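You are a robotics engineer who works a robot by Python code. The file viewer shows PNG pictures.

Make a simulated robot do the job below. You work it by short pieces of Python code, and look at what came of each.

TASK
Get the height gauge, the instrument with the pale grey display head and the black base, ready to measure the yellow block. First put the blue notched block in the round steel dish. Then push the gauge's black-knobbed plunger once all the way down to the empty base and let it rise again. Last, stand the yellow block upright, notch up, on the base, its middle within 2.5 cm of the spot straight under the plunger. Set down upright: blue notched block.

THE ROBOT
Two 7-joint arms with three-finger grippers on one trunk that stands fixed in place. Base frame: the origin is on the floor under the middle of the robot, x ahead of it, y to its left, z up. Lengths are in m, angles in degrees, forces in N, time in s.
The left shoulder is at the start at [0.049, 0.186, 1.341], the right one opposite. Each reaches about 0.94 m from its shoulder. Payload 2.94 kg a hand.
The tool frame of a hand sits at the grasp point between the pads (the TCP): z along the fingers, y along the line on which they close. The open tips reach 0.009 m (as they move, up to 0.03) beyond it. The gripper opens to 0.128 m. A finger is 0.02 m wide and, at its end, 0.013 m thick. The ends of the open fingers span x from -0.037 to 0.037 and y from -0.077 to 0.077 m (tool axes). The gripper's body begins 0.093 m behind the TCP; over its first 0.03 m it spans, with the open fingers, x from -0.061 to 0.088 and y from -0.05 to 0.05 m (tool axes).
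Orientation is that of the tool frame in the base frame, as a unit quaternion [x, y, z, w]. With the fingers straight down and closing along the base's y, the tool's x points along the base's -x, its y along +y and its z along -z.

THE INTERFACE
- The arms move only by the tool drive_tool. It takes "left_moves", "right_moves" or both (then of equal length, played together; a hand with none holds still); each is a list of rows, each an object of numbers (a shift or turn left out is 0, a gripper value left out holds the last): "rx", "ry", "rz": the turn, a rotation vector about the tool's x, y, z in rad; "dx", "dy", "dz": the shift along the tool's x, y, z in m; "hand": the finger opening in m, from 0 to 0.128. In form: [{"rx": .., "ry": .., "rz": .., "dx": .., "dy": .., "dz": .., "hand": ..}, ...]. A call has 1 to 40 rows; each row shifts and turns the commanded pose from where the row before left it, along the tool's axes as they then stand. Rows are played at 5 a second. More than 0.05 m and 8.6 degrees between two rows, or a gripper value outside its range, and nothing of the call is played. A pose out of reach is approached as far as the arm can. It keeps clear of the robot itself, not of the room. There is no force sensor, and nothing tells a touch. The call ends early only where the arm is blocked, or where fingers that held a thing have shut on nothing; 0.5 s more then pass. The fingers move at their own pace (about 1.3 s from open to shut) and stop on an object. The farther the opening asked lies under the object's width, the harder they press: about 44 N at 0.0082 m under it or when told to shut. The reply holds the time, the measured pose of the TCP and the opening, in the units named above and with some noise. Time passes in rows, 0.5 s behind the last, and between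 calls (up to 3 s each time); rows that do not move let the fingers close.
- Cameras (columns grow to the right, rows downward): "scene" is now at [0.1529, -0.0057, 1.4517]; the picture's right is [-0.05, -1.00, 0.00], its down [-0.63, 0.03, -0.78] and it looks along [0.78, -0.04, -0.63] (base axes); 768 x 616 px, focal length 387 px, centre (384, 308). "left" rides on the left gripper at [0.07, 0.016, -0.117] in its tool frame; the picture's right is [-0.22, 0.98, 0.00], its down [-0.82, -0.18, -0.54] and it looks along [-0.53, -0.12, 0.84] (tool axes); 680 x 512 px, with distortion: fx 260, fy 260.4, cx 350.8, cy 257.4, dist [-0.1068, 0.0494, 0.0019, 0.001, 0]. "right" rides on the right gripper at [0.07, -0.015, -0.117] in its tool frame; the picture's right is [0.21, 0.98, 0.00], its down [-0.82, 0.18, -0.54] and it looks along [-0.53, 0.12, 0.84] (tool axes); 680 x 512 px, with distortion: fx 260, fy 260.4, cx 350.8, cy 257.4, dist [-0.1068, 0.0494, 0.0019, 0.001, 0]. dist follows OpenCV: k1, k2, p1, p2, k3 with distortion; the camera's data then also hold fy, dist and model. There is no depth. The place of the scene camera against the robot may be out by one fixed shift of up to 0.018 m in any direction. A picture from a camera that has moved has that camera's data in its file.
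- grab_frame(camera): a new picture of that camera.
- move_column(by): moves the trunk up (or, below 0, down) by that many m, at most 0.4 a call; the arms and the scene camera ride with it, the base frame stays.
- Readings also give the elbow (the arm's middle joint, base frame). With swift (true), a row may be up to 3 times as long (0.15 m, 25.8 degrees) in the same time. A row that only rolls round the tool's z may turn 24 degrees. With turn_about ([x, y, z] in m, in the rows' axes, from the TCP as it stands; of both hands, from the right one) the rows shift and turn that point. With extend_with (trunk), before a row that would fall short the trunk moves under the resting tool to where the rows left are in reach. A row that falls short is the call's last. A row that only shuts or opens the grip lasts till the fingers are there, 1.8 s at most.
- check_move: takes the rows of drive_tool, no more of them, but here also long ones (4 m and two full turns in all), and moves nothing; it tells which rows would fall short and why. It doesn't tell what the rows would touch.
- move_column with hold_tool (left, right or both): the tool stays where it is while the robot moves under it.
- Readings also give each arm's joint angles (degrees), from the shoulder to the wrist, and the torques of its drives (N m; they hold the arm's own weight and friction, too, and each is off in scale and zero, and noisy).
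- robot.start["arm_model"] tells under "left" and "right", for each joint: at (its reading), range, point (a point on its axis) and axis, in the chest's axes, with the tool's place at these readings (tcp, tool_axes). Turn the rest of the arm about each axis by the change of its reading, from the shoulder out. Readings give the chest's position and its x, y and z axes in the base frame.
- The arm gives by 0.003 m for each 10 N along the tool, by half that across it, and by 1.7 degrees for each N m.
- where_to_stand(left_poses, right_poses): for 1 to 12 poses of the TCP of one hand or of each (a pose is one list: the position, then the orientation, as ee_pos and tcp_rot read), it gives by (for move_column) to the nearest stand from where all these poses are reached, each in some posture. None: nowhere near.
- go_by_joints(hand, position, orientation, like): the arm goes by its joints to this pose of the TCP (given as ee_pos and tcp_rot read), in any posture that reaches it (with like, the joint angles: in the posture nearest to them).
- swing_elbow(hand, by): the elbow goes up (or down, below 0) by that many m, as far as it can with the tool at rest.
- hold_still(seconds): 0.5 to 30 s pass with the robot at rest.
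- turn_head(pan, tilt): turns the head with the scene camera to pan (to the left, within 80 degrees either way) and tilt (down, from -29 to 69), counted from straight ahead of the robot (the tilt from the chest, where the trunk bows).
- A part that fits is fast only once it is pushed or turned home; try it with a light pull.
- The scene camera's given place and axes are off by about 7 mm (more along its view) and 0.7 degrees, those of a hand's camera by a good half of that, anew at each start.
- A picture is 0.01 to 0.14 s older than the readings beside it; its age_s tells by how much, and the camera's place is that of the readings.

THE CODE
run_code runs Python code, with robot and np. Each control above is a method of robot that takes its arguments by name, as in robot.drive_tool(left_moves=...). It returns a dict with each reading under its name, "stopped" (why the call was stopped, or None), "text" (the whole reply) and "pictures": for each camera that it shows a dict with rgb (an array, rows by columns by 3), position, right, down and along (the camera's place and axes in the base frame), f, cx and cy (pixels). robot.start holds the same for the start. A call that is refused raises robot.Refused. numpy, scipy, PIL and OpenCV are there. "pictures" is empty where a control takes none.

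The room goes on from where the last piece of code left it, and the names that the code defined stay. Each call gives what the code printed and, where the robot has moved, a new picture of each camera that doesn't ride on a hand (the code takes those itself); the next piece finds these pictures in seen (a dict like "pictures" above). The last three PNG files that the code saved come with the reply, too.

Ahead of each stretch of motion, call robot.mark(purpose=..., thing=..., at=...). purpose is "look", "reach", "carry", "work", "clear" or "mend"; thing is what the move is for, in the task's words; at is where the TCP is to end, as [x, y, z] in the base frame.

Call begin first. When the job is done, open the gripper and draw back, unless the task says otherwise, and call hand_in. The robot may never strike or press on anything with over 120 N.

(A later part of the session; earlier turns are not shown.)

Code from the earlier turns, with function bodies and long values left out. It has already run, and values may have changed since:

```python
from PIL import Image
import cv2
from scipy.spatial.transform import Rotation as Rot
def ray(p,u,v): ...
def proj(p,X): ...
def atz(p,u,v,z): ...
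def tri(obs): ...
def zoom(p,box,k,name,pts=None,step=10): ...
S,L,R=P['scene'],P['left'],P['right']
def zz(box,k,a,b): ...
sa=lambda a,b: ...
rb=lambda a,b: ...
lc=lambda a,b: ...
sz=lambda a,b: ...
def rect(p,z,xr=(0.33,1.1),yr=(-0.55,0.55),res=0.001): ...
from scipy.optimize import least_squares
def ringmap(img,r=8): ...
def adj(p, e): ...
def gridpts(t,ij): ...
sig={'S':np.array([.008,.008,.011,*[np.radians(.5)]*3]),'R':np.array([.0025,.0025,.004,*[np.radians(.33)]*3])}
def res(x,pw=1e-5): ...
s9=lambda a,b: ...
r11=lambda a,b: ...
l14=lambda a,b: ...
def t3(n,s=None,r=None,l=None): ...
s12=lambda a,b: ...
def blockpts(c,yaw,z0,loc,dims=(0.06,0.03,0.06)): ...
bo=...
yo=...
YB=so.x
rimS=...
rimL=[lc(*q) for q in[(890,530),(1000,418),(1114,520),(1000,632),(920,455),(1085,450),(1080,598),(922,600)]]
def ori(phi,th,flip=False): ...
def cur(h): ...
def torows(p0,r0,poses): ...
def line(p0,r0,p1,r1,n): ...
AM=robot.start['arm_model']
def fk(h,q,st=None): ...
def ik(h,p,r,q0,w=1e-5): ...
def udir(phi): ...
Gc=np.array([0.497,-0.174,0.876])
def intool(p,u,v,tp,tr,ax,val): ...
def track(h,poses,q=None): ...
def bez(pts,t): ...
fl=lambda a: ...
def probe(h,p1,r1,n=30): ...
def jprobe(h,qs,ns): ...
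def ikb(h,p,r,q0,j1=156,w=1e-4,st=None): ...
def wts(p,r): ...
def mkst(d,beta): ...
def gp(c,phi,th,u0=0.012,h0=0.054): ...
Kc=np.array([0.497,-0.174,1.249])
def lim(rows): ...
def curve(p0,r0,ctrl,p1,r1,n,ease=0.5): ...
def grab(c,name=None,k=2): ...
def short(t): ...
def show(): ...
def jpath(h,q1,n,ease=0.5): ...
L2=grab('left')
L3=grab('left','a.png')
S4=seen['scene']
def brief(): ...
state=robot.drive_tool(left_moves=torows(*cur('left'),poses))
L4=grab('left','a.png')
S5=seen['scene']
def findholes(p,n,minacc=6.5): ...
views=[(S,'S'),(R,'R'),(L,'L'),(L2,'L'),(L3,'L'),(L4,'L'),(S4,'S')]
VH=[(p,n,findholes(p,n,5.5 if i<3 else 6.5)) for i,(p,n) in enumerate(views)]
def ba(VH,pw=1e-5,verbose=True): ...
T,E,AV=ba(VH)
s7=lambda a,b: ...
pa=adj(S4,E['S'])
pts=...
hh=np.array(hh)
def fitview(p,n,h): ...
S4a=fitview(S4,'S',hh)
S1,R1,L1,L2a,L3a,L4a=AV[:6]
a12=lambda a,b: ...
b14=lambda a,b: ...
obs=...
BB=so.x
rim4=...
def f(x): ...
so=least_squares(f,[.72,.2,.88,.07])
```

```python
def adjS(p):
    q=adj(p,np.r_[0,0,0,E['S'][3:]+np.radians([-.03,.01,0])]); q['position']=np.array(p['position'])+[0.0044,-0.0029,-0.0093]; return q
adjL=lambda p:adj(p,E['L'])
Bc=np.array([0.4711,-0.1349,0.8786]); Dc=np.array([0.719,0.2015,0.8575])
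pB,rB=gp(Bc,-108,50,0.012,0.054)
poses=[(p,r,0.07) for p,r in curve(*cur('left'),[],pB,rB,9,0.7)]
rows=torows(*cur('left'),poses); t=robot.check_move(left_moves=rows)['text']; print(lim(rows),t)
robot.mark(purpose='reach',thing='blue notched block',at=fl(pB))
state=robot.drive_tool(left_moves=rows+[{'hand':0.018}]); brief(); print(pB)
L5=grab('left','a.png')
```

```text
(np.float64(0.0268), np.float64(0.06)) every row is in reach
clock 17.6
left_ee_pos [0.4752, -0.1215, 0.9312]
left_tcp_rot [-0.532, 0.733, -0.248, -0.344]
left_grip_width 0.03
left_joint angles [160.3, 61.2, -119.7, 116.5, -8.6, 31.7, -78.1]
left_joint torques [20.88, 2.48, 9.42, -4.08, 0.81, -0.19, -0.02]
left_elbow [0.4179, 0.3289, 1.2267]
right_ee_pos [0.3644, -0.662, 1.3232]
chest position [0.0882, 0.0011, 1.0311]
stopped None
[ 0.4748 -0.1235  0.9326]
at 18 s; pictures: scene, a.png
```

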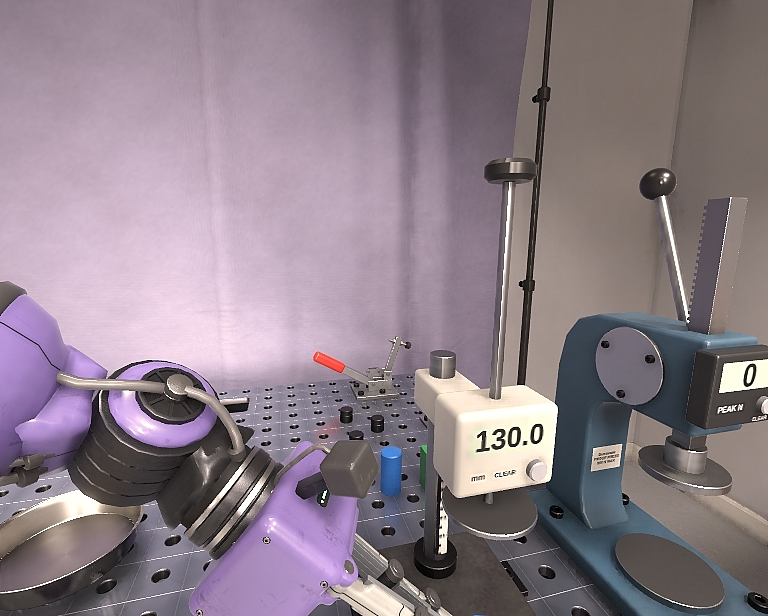

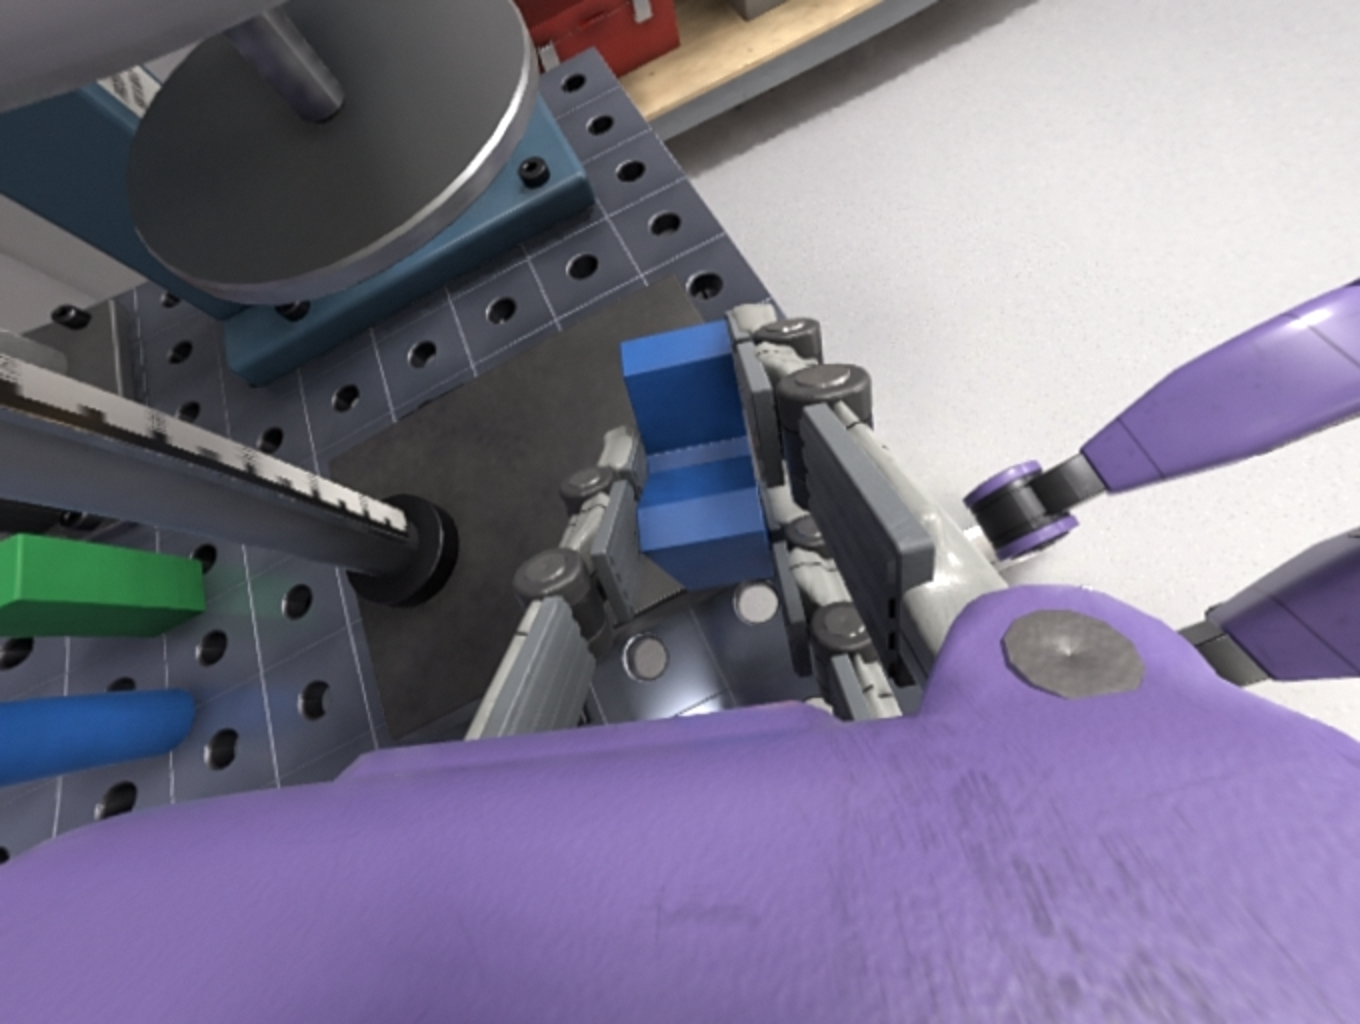

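```python
def avgpose(h='left',n=6):
    rs=[robot.grab_frame(camera=h) for _ in range(n)]
    if h+'_ee_pos' not in rs[0]: print(rs[0].keys()); return cur(h)
    Pp=np.array([r[h+'_ee_pos'] for r in rs]); print('pose sd',Pp.std(0))
    return Pp.mean(0),Rot.from_quat([r[h+'_tcp_rot'] for r in rs]).mean()
pg,rg=avgpose(); print(pg,np.degrees((rB.inv()*rg).as_rotvec()),fk('left',state['left_joint angles'])[0])
L5a=adjL(L5)
o5=[((-1,-1,1),(621,344)),((-1,1,1),(726,320)),((1,-1,1),(641,551)),((1,1,1),(767,527)),((1,-1,0),(688,590)),((1,1,0),(774,576))]
so=least_squares(lambda x:np.concatenate([proj(L5a,blockpts(x[:2],x[3],x[2],l,BB[4:7]))[0]-(np.array(q)/2-.5) for l,q in o5]),BB[:4]); print(so.x,np.degrees(so.x[3]),np.round(so.fun,1))
offB=rB.inv().apply(pg-np.r_[so.x[:2],Bc[2]])
def carryB(phi,n=20):
    r=ori(phi,50,True); pD=Dc-0.006*udir(phi)-0.004*r.apply([0,1,0])+r.apply(offB)
    a=pD+[0,0,0.035]
    return curve(pg,rB,[pg+0.07*udir(-108)+[0,0,0.06],pD+[-0.05,-0.06,0.11],pD+[0,0,0.11]],a,r,n,0.7),pD,r
for phi in (-70,-55,-40,-30,-20):
    poses,pD,r=carryB(phi); poses=poses+line(*poses[-1],pD,r,3); rows=torows(pg,rB,poses)
    q=np.array(state['left_joint angles']); Q=[]
    for ps in poses: q,e=ikb('left',*ps,q,160); Q.append(np.round(q))
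    print(phi,lim(rows),short(robot.check_move(left_moves=rows)['text']),Q[9],Q[-1],round(e,3))
```

```text
dict_keys(['stopped', 'text', 'taken', 'pictures'])
[ 0.4752 -0.1215  0.9312] [-0.184   0.1799 -0.029 ] [ 0.4752 -0.1215  0.931 ]
[ 0.4711 -0.135   0.8762  1.2605] 72.2210274962538 [-0.4 -0.1  0.2 -0.1  0.2 -0.1 -0.5  0.7  0.5 -0.2  0.1 -0.4]
-70 (np.float64(0.0308), np.float64(2.56)) rows 22 | the arm would meet the robot's body  short by 0.011 m and 0.0 degrees [ 170.   82. -131.  105.  -15.   48.  -71.] [ 160.   81. -142.   85.   -3.   47.  -87.] 0.0
-55 (np.float64(0.0307), np.float64(3.57)) every row is in reach [ 170.   85. -128.  111.  -24.   41.  -59.] [ 160.   90. -135.   98.  -25.   31.  -59.] 0.0
-40 (np.float64(0.0306), np.float64(4.58)) every row is in reach [ 170.   88. -126.  116.  -35.   36.  -43.] [ 166.   92. -139.  108.  -61.   19.  -14.] 0.0
-30 (np.float64(0.0305), np.float64(5.25)) every row is in reach [ 170.   90. -125.  119.  -44.   33.  -31.] [ 165.   93. -135.  113.  -99.   22.   30.] 0.0
-20 (np.float64(0.0304), np.float64(5.92)) every row is in reach [ 170.   91. -123.  122.  -55.   31.  -17.] [ 160.   92. -128.  118. -120.   31.   57.] 0.0
at 18 s; pictures: scene
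```

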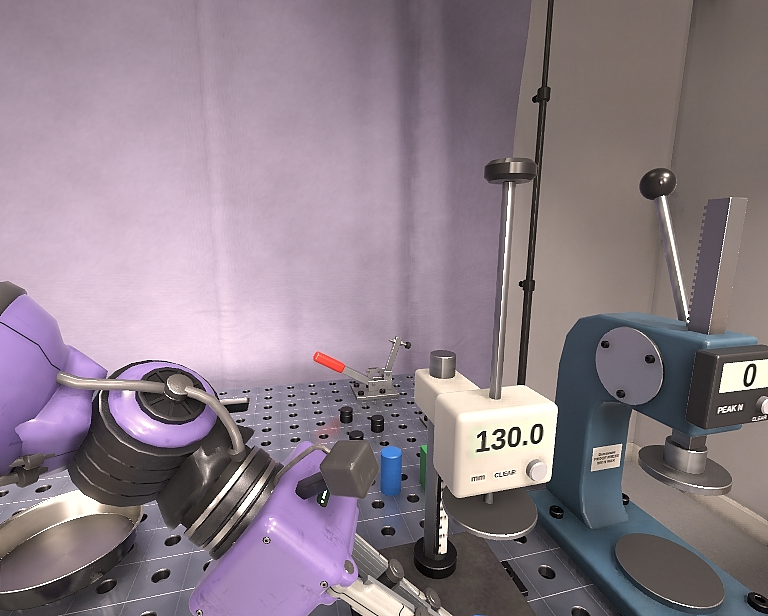

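```python
so=least_squares(lambda x:(proj(S1,blockpts(x[:2],x[2],T[2],[a for a,b in yo],x[3:6]))-[b for a,b in yo]).ravel(),YB); YB=so.x; print(YB,np.degrees(YB[2])); Yc=np.r_[YB[:2],T[2]]
k4=lambda a,b:zz((420,140),4,a,b)
print('rod',tri([(S1,*sz(461,592)),(R1,*rb(277,389)),(L1,*lc(218,468)),(S4a,*k4(299,1033)),(L3a,152.5,203)]))
print('rod foot',tri([(S4a,489,501.5),(L5a,319/2-.5,102/2-.5)]))
def st_at(d,beta):
    C=Rot.from_euler('y',beta,degrees=True).as_matrix()
    return {'chest axes':C.T,'chest position':np.array([0.088+0.1*(d-.28),0.001,1.031-(d-.28)])}
todo=[('dish-40',gp(Dc,-40,50)),('dish-48',gp(Dc,-48,50)),('knobT',(Kc+[0,0.02,0.06],ori(-80,55,True))),('knobB',(Kc+[0,0.02,-0.11],ori(-80,55,True))),('yel50',gp(Yc,-48,50)),('yel55',gp(Yc,-48,55)),('yel60',gp(Yc,-48,60)),('gauge55',gp(Gc,-85,55)),('gauge60',gp(Gc,-85,60))]
for d,b in ((.28,38),(.34,41),(.40,43.5)):
    print(d,b); st=st_at(d,b); q=np.array([160,90,-130,100,-40,30,-40.])
    for n,(p,r) in todo:
        rg_=np.array(AM['left']['range'],float)
        def f(x):
            a,b_,_=fk('left',np.r_[160.5,x],st); return np.r_[a-p,0.3*(r.inv()*b_).as_rotvec()]
        s_=least_squares(f,np.clip(q[1:],rg_[1:,0]+1,rg_[1:,1]-1),bounds=(rg_[1:,0],rg_[1:,1])); q=np.r_[160.5,s_.x]
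        print('  ',n,np.round(q),round(np.linalg.norm(s_.fun),3),fk('left',q,st)[2][3])
```

```text
[0.488  0.2405 2.3064 0.0605 0.0318 0.0602] 132.14926294005002
rod (array([ 0.4998, -0.1756,  1.0931]), [array([-0.9, -0.1]), array([-0.6,  0.2]), array([-0.1,  0.1]), array([-1.1, -0.5]), array([ 0.4, -1.4])])
rod foot (array([ 0.5008, -0.1783,  1.011 ]), [array([-0.1, -1.1]), array([2.9, 1.8])])
0.28 38
   dish-40 [ 160.   94. -131.  109.  -68.   22.   -9.] 0.0 [0.2942 0.4941 1.1626]
   dish-48 [ 160.   93. -133.  104.  -42.   25.  -38.] 0.0 [0.3007 0.4894 1.1655]
   knobT [160.  58. -63.  90. -54.  66.   3.] 0.0 [0.4058 0.3113 1.2561]
   knobB [160.  68. -86. 115. -56.  38.   3.] 0.0 [0.3893 0.3651 1.2373]
   yel50 [ 160.  139. -120.  140.  -75.   47.  -20.] 0.0 [0.0625 0.5447 1.0224]
   yel55 [ 160.  142. -122.  140.  -72.   43.  -25.] 0.0 [0.0464 0.54   1.01  ]
   yel60 [ 160.  145. -125.  140.  -69.   39.  -32.] 0.0 [0.0324 0.5349 0.9986]
   gauge55 [ 160.   59. -119.  125.  -59.    4.  -12.] 0.0 [0.4193 0.3208 1.2309]
   gauge60 [ 160.   59. -122.  126.  -83.   -4.   10.] 0.0 [0.4195 0.3225 1.2293]
0.34 41
   dish-40 [ 160.   99. -116.  109.  -71.   35.   -5.] 0.0 [0.2853 0.5059 1.0882]
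   dish-48 [ 160.   98. -118.  104.  -54.   37.  -26.] 0.0 [0.2911 0.5025 1.0903]
   knobT [160.  48. -45.  78. -65.  82.   7.] 0.0 [0.4351 0.2553 1.1888]
   knobB [160.  66. -73. 109. -57.  50.   6.] 0.0 [0.4079 0.3534 1.169 ]
   yel50 [ 160.  138. -104.  139.  -67.   54.  -16.] 0.0 [0.0722 0.5459 0.9754]
   yel55 [ 160.  141. -107.  140.  -65.   49.  -21.] 0.0 [0.0553 0.5418 0.9635]
   yel60 [ 160.  144. -110.  140.  -62.   45.  -26.] 0.0 [0.0401 0.537  0.9524]
   gauge55 [ 160.   65. -105.  125.  -65.   18.   -2.] 0.0 [0.418  0.3521 1.1549]
   gauge60 [ 160.   66. -108.  126.  -64.   10.   -5.] 0.0 [0.4157 0.3584 1.1524]
0.4 43.5
   dish-40 [ 160.  100. -103.  107.  -70.   45.   -3.] 0.0 [0.2887 0.5081 1.0235]
   dish-48 [ 160.   99. -105.  102.  -57.   47.  -20.] 0.0 [0.2941 0.5052 1.0251]
   knobT [ 160.   21.    0.   65. -106.  115.    5.] 0.006 [0.4508 0.1056 1.1076]
   knobB [160.  61. -61. 100. -60.  63.   9.] 0.0 [0.4312 0.3269 1.104 ]
   yel50 [160. 136. -90. 137. -59.  61. -12.] 0.0 [0.0895 0.5478 0.9311]
   yel55 [160. 139. -92. 138. -58.  56. -16.] 0.0 [0.0715 0.5446 0.9198]
   yel60 [160. 142. -95. 139. -56.  51. -21.] 0.0 [0.055  0.5405 0.909 ]
   gauge55 [160.  67. -92. 122. -63.  29.  -0.] 0.0 [0.4219 0.3643 1.0847]
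   gauge60 [160.  69. -95. 124. -63.  22.  -2.] 0.0 [0.4174 0.3737 1.0817]
at 18 s; pictures: none, as the robot has not moved
```

```python
Gc=np.array([0.500,-0.176,0.8786]); Kc=np.array([0.500,-0.176,1.25])
def chk(keys,h='left'):
    p0,r0=cur(h); poses=[]; names=[]; a,b=p0,r0
    for nm,(p,r),n in keys:
        poses+=line(a,b,p,r,n); names.append((nm,len(poses))); a,b=np.array(p),r
    try: print(names,short(robot.check_move(**{h+'_moves':torows(p0,r0,poses)})['text']))
    except robot.Refused as ex: print(ex)
def back(pr,d): return pr[0]-d*pr[1].apply([0,0,1]),pr[1]
for th in (50,56):
  for phi in (-70,-90,-100):
    chk([('out',back((pg,rB),.1),2),('knobT',(Kc+[0,0.02,0.04],ori(-70,55,True)),6),('knobB',(Kc+[0,0.02,-0.11],ori(-70,55,True)),3),('knobT',(Kc+[0,0.02,0.04],ori(-70,55,True)),3),('preY',(gp(Yc,-48,th)[0]+[0,0,0.07],ori(-48,th,True)),10),('Y',gp(Yc,-48,th),3),('preG',(gp(Gc,phi,th,0.1)[0]+[0,0,.02],ori(phi,th,True)),9),('G',gp(Gc,phi,th),3)])
```

```text
[('out', 2), ('knobT', 8), ('knobB', 11), ('knobT', 14), ('preY', 24), ('Y', 27), ('preG', 36), ('G', 39)] rows 29, 30, 31, 32, 33, 34, 35, 36, 37, 38, 39 | joint 1, 4 at its end (1 is at the shoulder)  short by 0.013 m and 0.0 degrees
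[('out', 2), ('knobT', 8), ('knobB', 11), ('knobT', 14), ('preY', 24), ('Y', 27), ('preG', 36), ('G', 39)] every row is in reach
[('out', 2), ('knobT', 8), ('knobB', 11), ('knobT', 14), ('preY', 24), ('Y', 27), ('preG', 36), ('G', 39)] rows 36 | the arm would meet the robot's body  short by 0.012 m and 2.0 degrees
[('out', 2), ('knobT', 8), ('knobB', 11), ('knobT', 14), ('preY', 24), ('Y', 27), ('preG', 36), ('G', 39)] rows 29, 30, 31, 32, 33, 34, 35, 36, 37, 38, 39 | joint 1, 4 at its end (1 is at the shoulder)  short by 0.018 m and 1.0 degrees
[('out', 2), ('knobT', 8), ('knobB', 11), ('knobT', 14), ('preY', 24), ('Y', 27), ('preG', 36), ('G', 39)] rows 36 | the arm would meet the robot's body  short by 0.036 m and 5.0 degrees
[('out', 2), ('knobT', 8), ('knobB', 11), ('knobT', 14), ('preY', 24), ('Y', 27), ('preG', 36), ('G', 39)] rows 35 | the arm would meet the robot's body  short by 0.012 m and 2.0 degrees
at 18 s; pictures: scene
```

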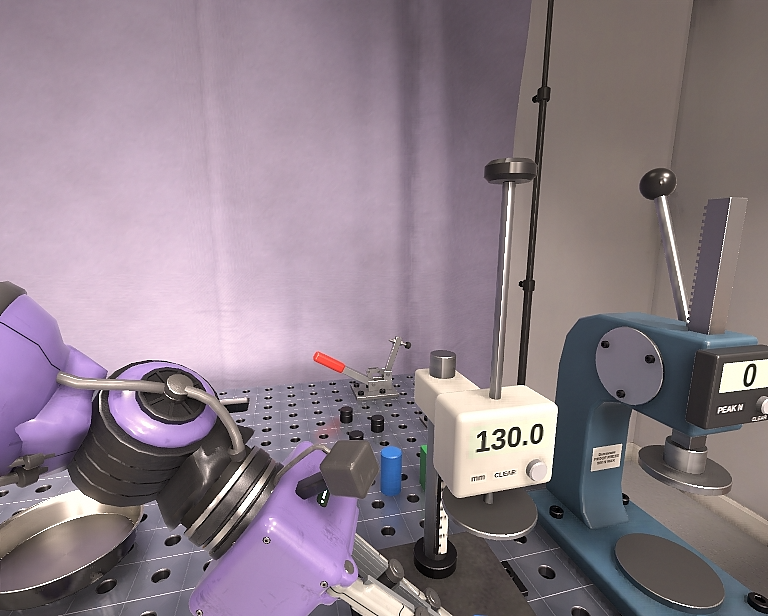

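```python
phiD=-50; rD=ori(phiD,50,True); pD=Dc-0.006*udir(phiD)-0.004*rD.apply([0,1,0])+rD.apply(offB)
a=pD+[0,0,0.085]
poses=curve(pg,rB,[pg+0.07*udir(-108)+[0,0,0.055],pD+[-0.06,-0.07,0.10]],a,rD,18,0.7)
rows=torows(pg,rB,poses); t=robot.check_move(left_moves=rows)['text']; print(lim(rows),t,pD)
if t.startswith('every'):
    robot.mark(purpose='carry',thing='blue notched block',at=fl(pD))
    state=robot.drive_tool(left_moves=rows); brief()
    if not state['stopped']:
        state=robot.move_column(by=-0.06); print(state['text'])
    L6=grab('left','a.png')
```

```text
(np.float64(0.0316), np.float64(4.34)) every row is in reach [0.7167 0.2101 0.9101]
clock 20.6
left_ee_pos [0.629, 0.1009, 0.9981]
left_tcp_rot [0.745, -0.515, 0.347, 0.242]
left_grip_width 0.03
left_joint angles [159.3, 92.7, -114.3, 110.7, -40.5, 41.3, -39.9]
left_joint torques [16.85, -3.82, 11.8, -3.97, 0.75, -1.04, -0.06]
left_elbow [0.3035, 0.4879, 1.1725]
right_ee_pos [0.3633, -0.6638, 1.3245]
chest position [0.0881, 0.001, 1.0314]
stopped stopped in row 13 (left hand): the arm was blocked (arm near the robot's body); the commanded pose is now the measured one
at 21 s; pictures: scene, a.png
```

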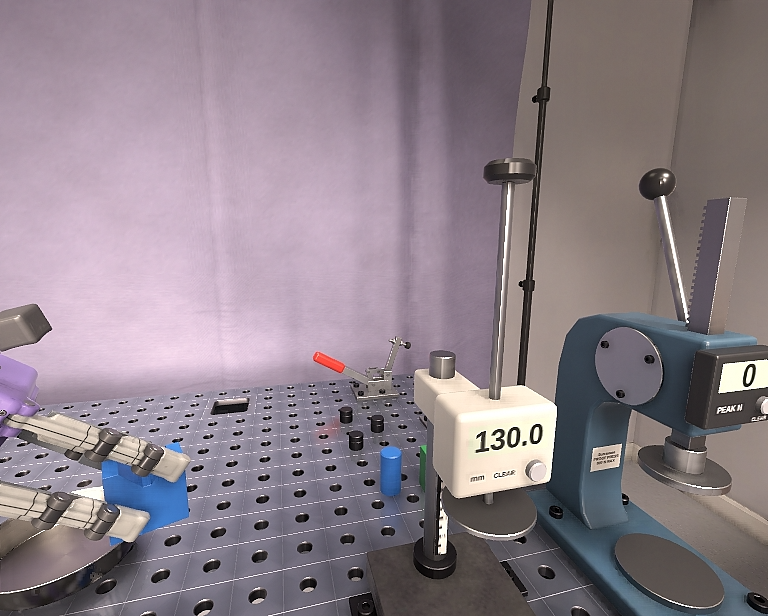

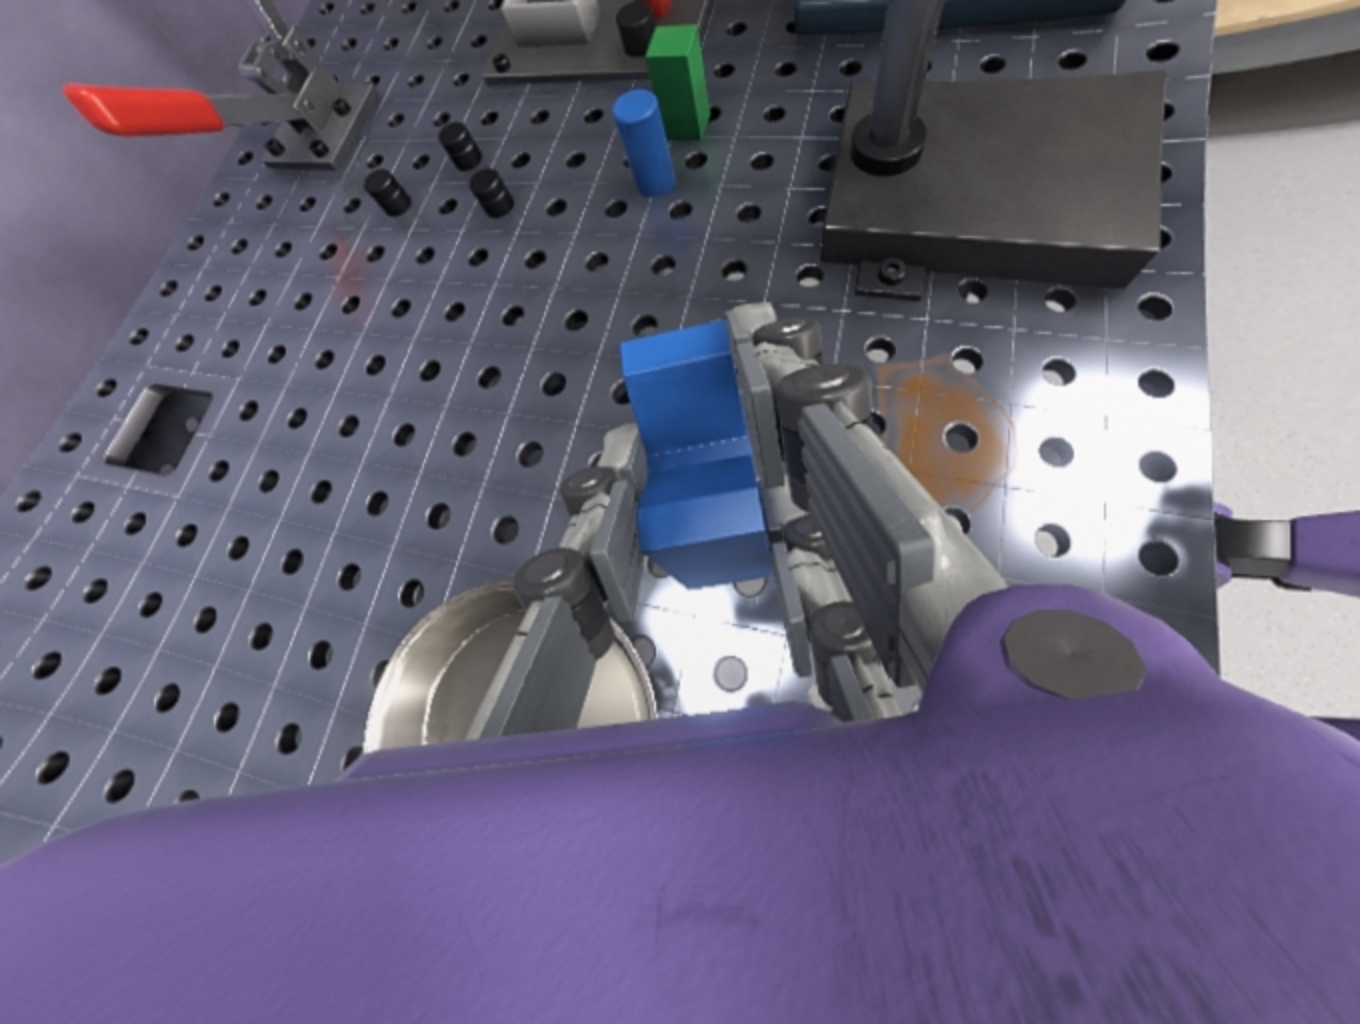

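```python
def run(poses,extra=[],p0=None,r0=None,tries=4,h='left'):
    """play poses; after a self-clearance stop, go on along the same path"""
    global state
    if p0 is None: p0,r0=cur(h)
    for k in range(tries):
        state=robot.drive_tool(**{h+'_moves':torows(p0,r0,poses)+extra})
        if not state['stopped']: return True
        print(k,state['stopped'],state[h+'_ee_pos'],state[h+'_joint angles'])
        if "near the robot's body" not in state['stopped']: return False
        p1,r1=cur(h)
        if np.linalg.norm(p1-p0)<0.004: return False
        p0,r0=p1,r1
        d=[np.linalg.norm(q[0]-p0)+0.2*(r0.inv()*q[1]).magnitude() for q in poses]
        poses=poses[min(int(np.argmin(d))+1,len(poses)-1):]
    return False
poses=curve(*cur('left'),[],a,rD,7,0.3); print(short(robot.check_move(left_moves=torows(*cur('left'),poses))['text']),[np.round(t[0][0],1) for t in track('left',poses)])
robot.mark(purpose='carry',thing='blue notched block',at=fl(pD))
ok=run(poses); brief()
if ok:
    state=robot.move_column(by=-0.06); print(state['text'])
L6b=grab('left','a.png')
```

```text
every row is in reach [np.float64(159.2), np.float64(159.3), np.float64(159.4), np.float64(159.4), np.float64(159.4), np.float64(159.3), np.float64(159.2)]
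0 stopped in row 1 (left hand): the arm was blocked (arm near the robot's body); the commanded pose is now the measured one [0.6289, 0.1007, 0.9979] [159.2, 92.7, -114.3, 110.7, -40.5, 41.3, -40.0]
clock 21.2
left_ee_pos [0.6289, 0.1007, 0.9979]
left_tcp_rot [0.745, -0.516, 0.347, 0.243]
left_grip_width 0.03
left_joint angles [159.2, 92.7, -114.3, 110.7, -40.5, 41.3, -40.0]
left_joint torques [17.2, -3.36, 11.62, -3.72, 0.78, -1.07, -0.01]
left_elbow [0.3035, 0.4879, 1.1725]
right_ee_pos [0.3635, -0.6634, 1.3246]
chest position [0.0882, 0.0012, 1.0314]
stopped stopped in row 1 (left hand): the arm was blocked (arm near the robot's body); the commanded pose is now the measured one
at 21 s; pictures: scene, a.png
```

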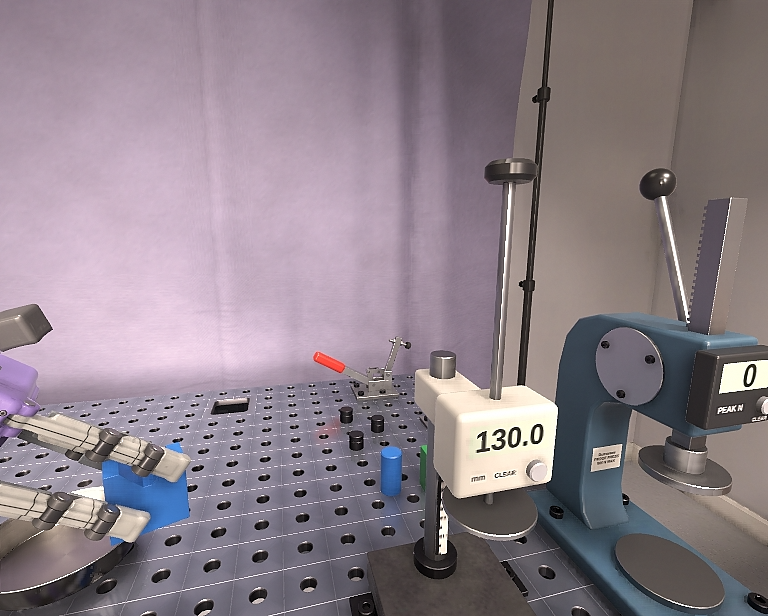

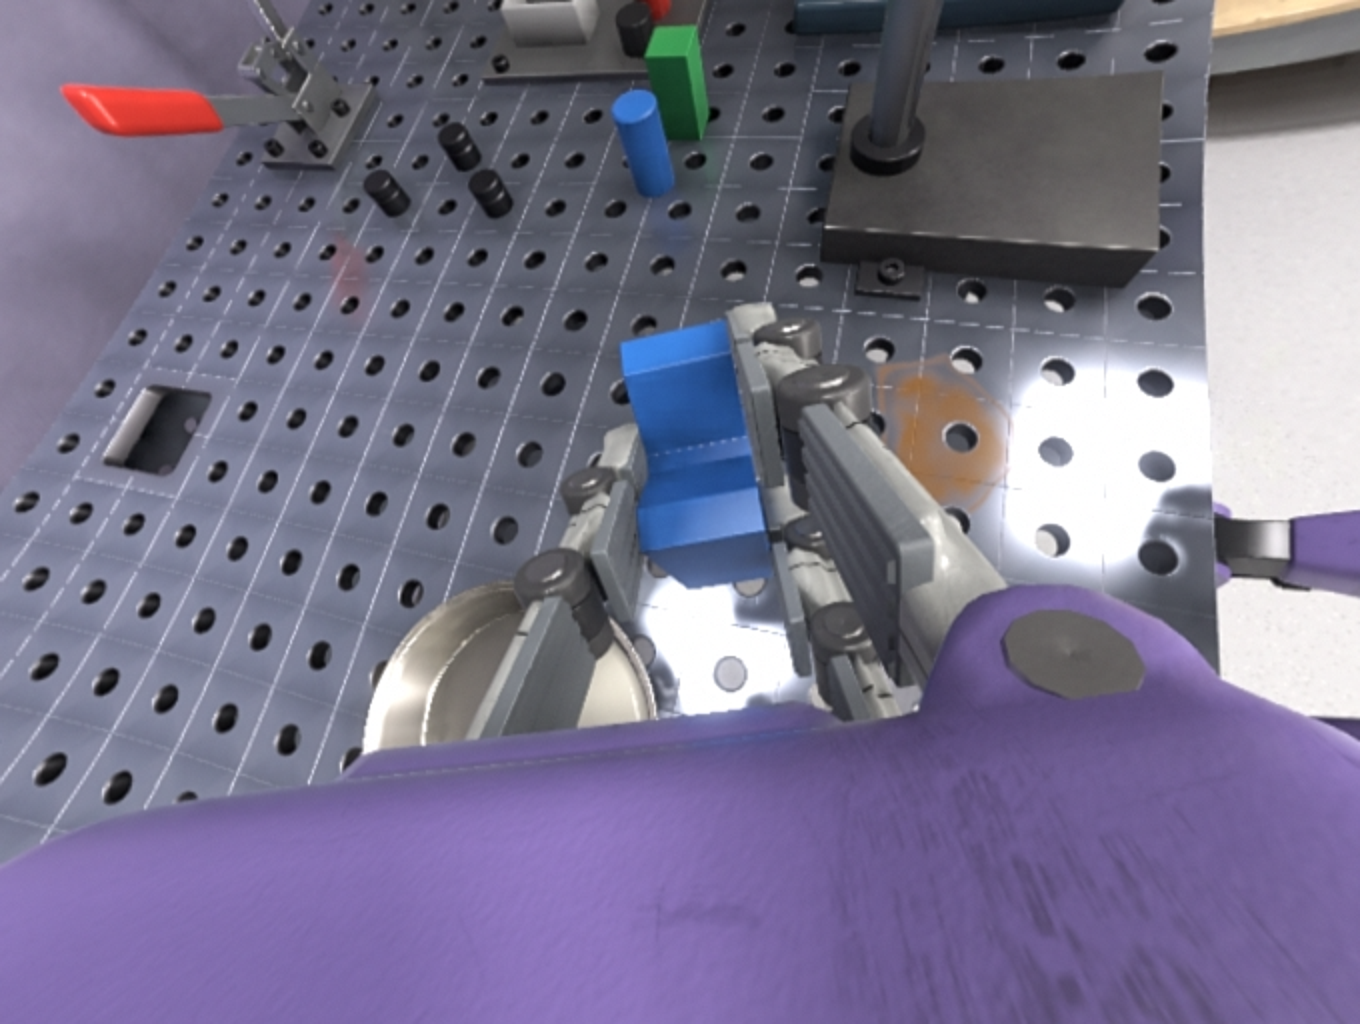

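```python
def ikj1(j1,p,r,q,st=None):
    rg_=np.array(AM['left']['range'],float)
    def f(x):
        a,b_,_=fk('left',np.r_[j1,x],st); return np.r_[a-p,0.3*(r.inv()*b_).as_rotvec()]
    s_=least_squares(f,np.clip(q[1:],rg_[1:,0]+1,rg_[1:,1]-1),bounds=(rg_[1:,0],rg_[1:,1])); return np.r_[j1,s_.x],np.linalg.norm(s_.fun)
q=np.array(state['left_joint angles']); a0,b0,pt0=fk('left',q)
q2,e=ikj1(169,a0,b0,q); dz=fk('left',q2)[2][3][2]-pt0[3][2]; print(np.round(q2),dz)
robot.mark(purpose='carry',thing='blue notched block',at=fl(pD))
try:
    state=robot.swing_elbow(hand='left',by=float(max(dz,0.02))); print(state['text'])
except robot.Refused as ex: print(ex)
```

```text
[ 169.   91. -127.  110.  -35.   39.  -45.] 0.020201488494149267
clock: 22.0
left_ee_pos: [0.629, 0.1007, 0.998]
left_tcp_rot: [0.745, -0.515, 0.347, 0.243]
left_grip_width: 0.03
left_joint angles: [167.1, 91.3, -124.1, 110.5, -36.2, 39.4, -43.7]
left_joint torques: [16.87, -5.02, 11.63, -3.93, 0.67, -0.95, 0.08]
left_elbow: [0.2997, 0.4789, 1.1895]
right_ee_pos: [0.3635, -0.6636, 1.3245]
right_tcp_rot: [0.455, 0.729, 0.254, 0.444]
right_grip_width: 0.128
right_joint angles: [163.8, 119.0, -38.4, 69.4, -99.5, 114.8, -133.4]
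right_joint torques: [-1.05, -15.23, 2.27, 2.51, 0.39, -1.48, 0.01]
right_elbow: [0.1394, -0.544, 1.1216]
trunk travel left (down, up): [-0.231, 0.317]
chest position: [0.0882, 0.001, 1.0312]
chest axes: [[0.7877, 0.0001, -0.6161], [0.0, 1.0, 0.0001], [0.6161, -0.0001, 0.7877]]
head pan, tilt: [-15.0, 10.0]
at 22 s; pictures: scene
```

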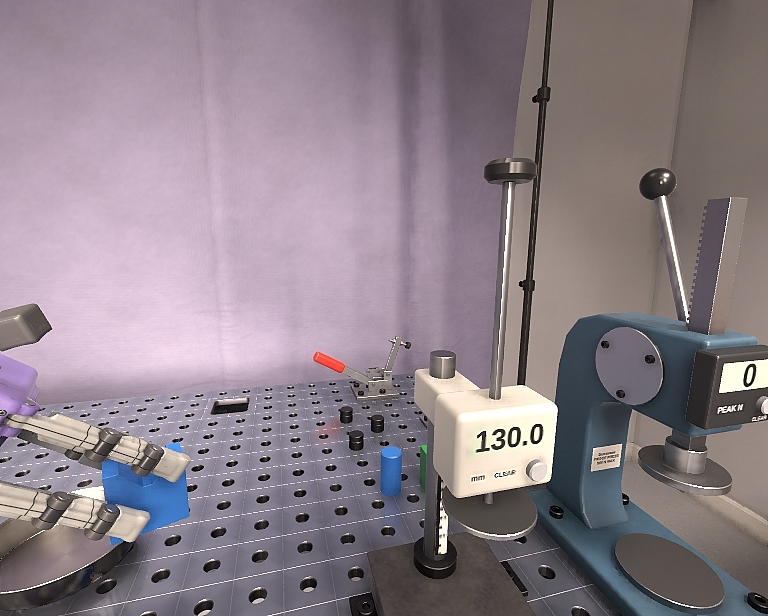

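```python
poses=curve(*cur('left'),[],a,rD,5,0.3)
robot.mark(purpose='carry',thing='blue notched block',at=fl(pD))
ok=run(poses,tries=1); brief()
L6b=grab('left','a.png')
```

```text
clock 23.5
left_ee_pos [0.7137, 0.2097, 0.9952]
left_tcp_rot [0.82, -0.385, 0.384, 0.177]
left_grip_width 0.03
left_joint angles [165.1, 93.9, -125.9, 99.2, -44.3, 38.1, -34.2]
left_joint torques [17.86, -5.24, 11.73, -3.89, 0.53, -1.2, 0.04]
left_elbow [0.2929, 0.4898, 1.1747]
right_ee_pos [0.3636, -0.6635, 1.3246]
chest position [0.0882, 0.0011, 1.0312]
stopped None
at 23 s; pictures: scene, a.png
```

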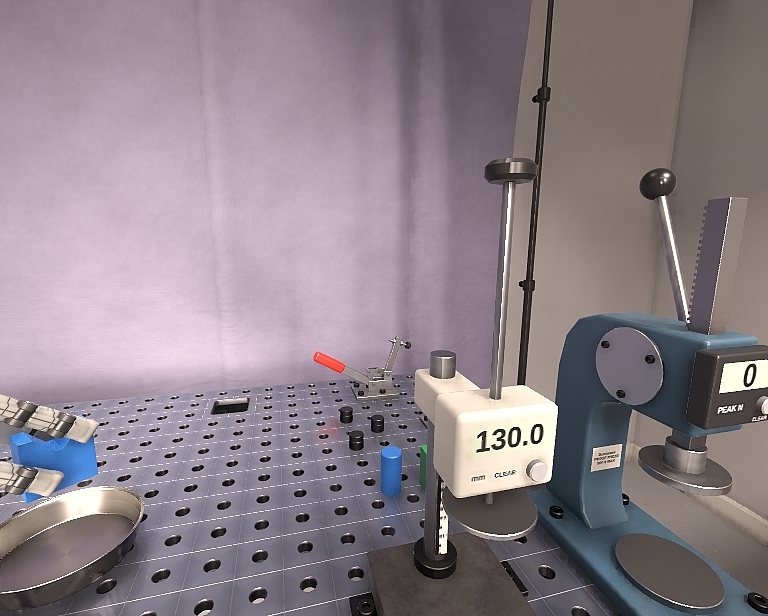

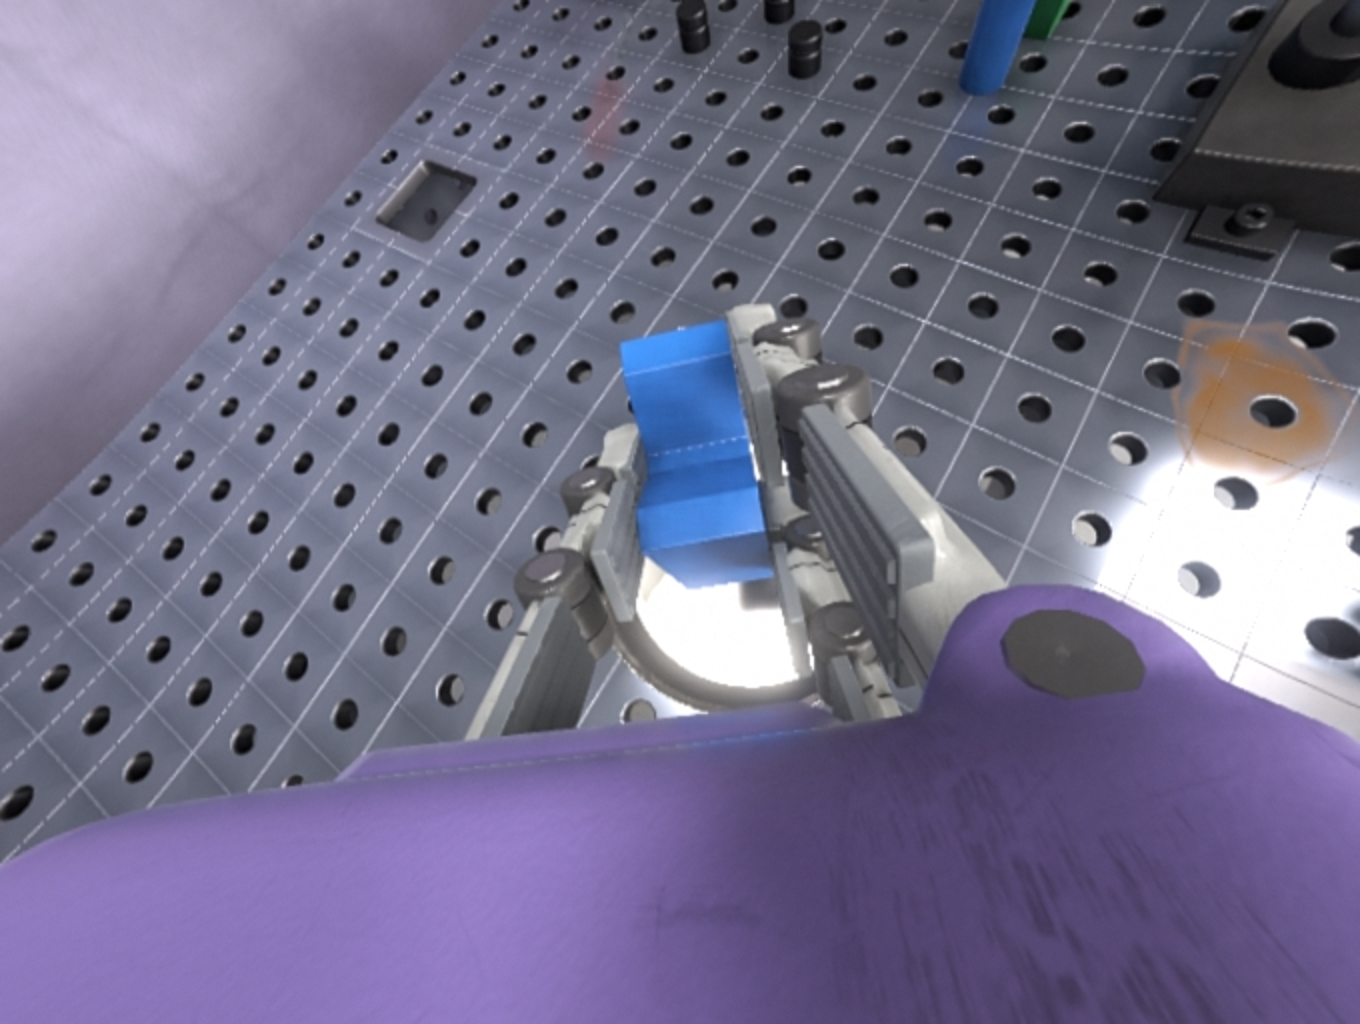

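```python
state=robot.move_column(by=-0.065); print(state['text'])
L7=grab('left','a.png'); S7=grab('scene'); zoom(S7,(0,400,200,600),6,'b.png')
p,r=cur('left'); print('tilt err',np.degrees((r*rD.inv()).as_rotvec()),'grasp',np.degrees((rg*rB.inv()).as_rotvec()),'block bottom',p-r.apply(offB))
```

```text
clock: 25.2
left_ee_pos: [0.7151, 0.21, 0.9307]
left_tcp_rot: [0.822, -0.383, 0.381, 0.18]
left_grip_width: 0.03
left_joint angles: [165.0, 98.5, -117.8, 102.6, -51.8, 42.1, -27.5]
left_joint torques: [16.15, -6.05, 11.89, -3.58, 0.66, -1.38, -0.04]
left_elbow: [0.2975, 0.5039, 1.0841]
right_ee_pos: [0.3934, -0.6629, 1.2422]
right_tcp_rot: [0.463, 0.74, 0.244, 0.423]
right_grip_width: 0.128
right_joint angles: [160.9, 118.9, -34.2, 68.8, -99.6, 115.5, -133.4]
right_joint torques: [-1.09, -11.8, 2.13, 3.36, 0.43, -1.64, 0.03]
right_elbow: [0.169, -0.5428, 1.0488]
trunk travel left (down, up): [-0.166, 0.382]
chest position: [0.1079, -0.0011, 0.9606]
chest axes: [[0.747, -0.0001, -0.6648], [0.0, 1.0, -0.0001], [0.6648, 0.0001, 0.747]]
head pan, tilt: [-15.0, 10.0]
the right hand was carried 0.029 m aside
tilt err [-0.031   0.2786 -0.0739] grasp [-0.1277  0.1892 -0.1223] block bottom [0.7241 0.1993 0.8781]
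at 25 s; pictures: scene, a.png, b.png
```

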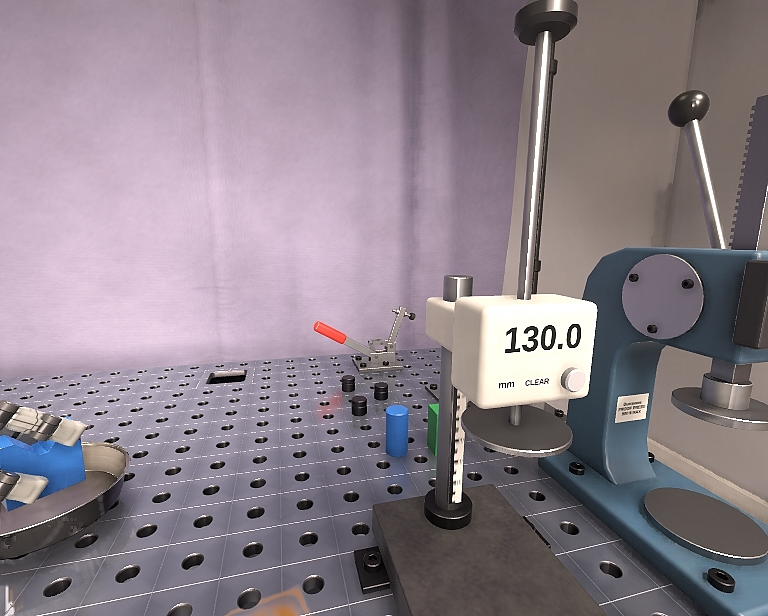

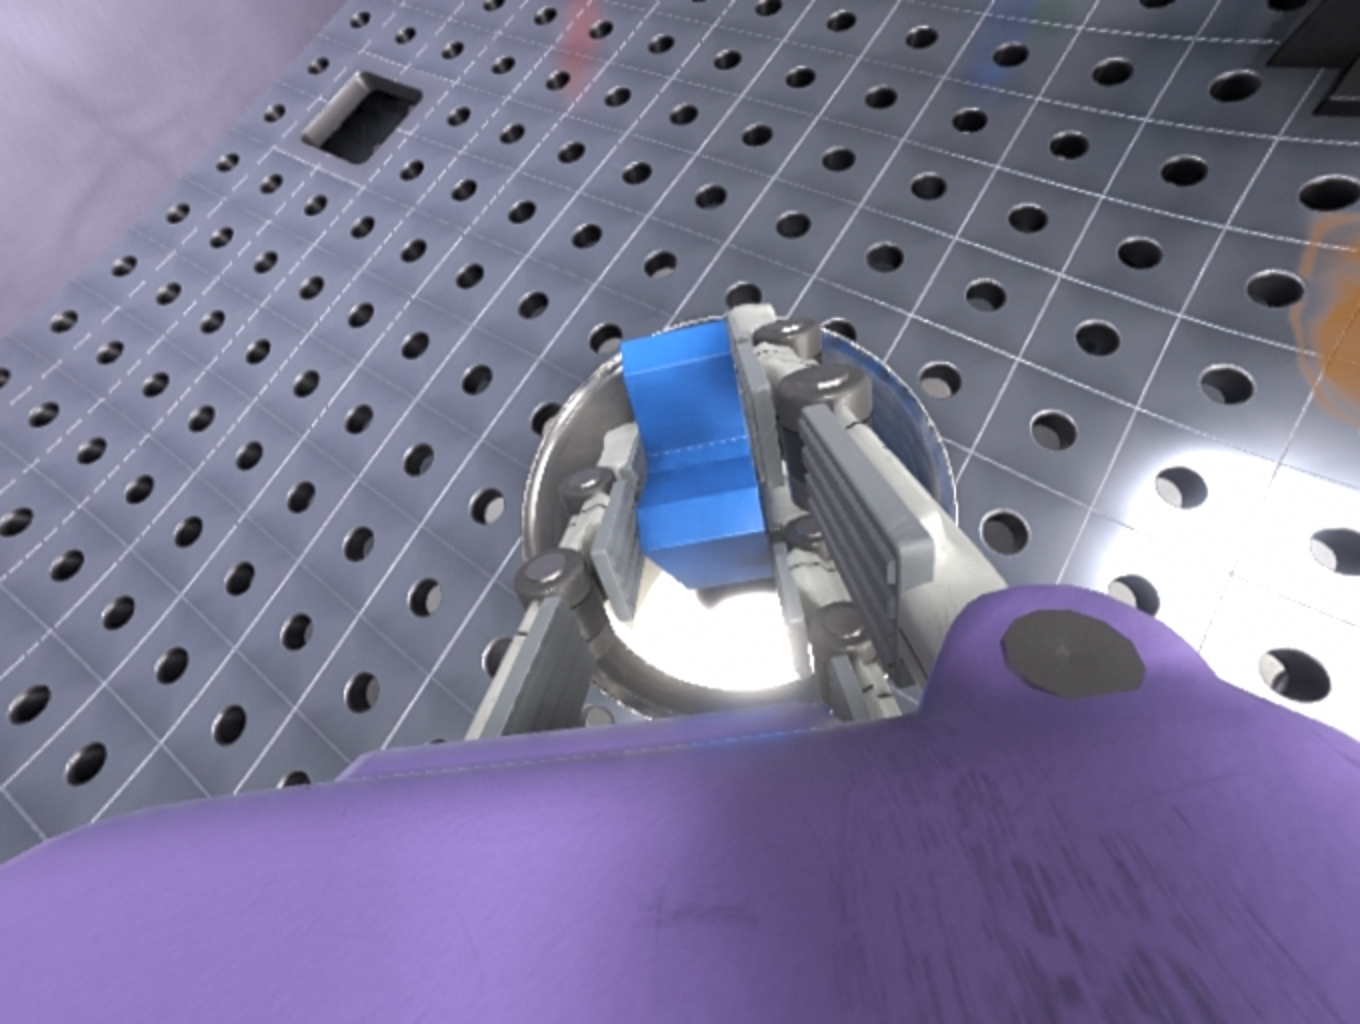

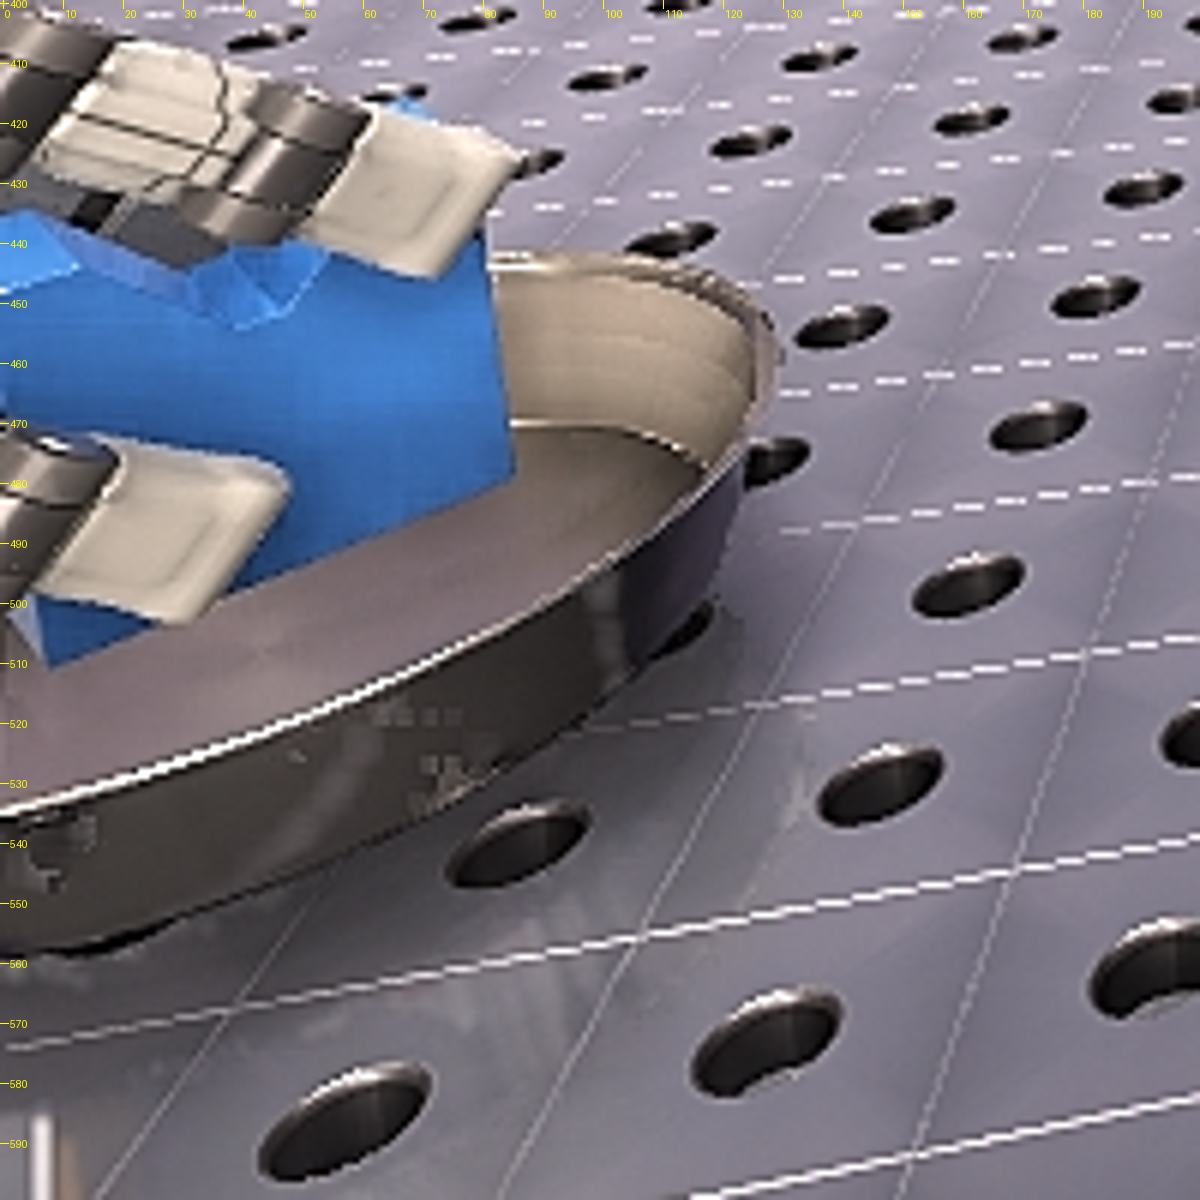

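```python
p,r=cur('left')
poses=[(p-[0,0,d],r) for d in (0.008,0.015,0.019,0.0215)]
ok=run(poses,tries=2); brief()
L8=grab('left','a.png'); S8=grab('scene'); zoom(S8,(0,400,200,600),6,'b.png')
p,r=cur('left'); print('tilt err',np.degrees((r*rD.inv()).as_rotvec()),'block bottom',p-r.apply(offB))
```

```text
clock 26.2
left_ee_pos [0.7138, 0.2107, 0.9139]
left_tcp_rot [0.819, -0.384, 0.386, 0.179]
left_grip_width 0.03
left_joint angles [162.8, 99.0, -117.8, 103.9, -52.2, 39.2, -28.6]
left_joint torques [10.24, -5.3, 7.08, -1.08, -0.01, 0.29, -0.04]
left_elbow [0.2982, 0.5049, 1.0793]
right_ee_pos [0.3933, -0.6633, 1.2417]
chest position [0.1069, -0.0, 0.9621]
stopped None
tilt err [-0.1739 -0.3882 -0.1535] block bottom [0.7234 0.1998 0.8614]
at 26 s; pictures: scene, a.png, b.png
```

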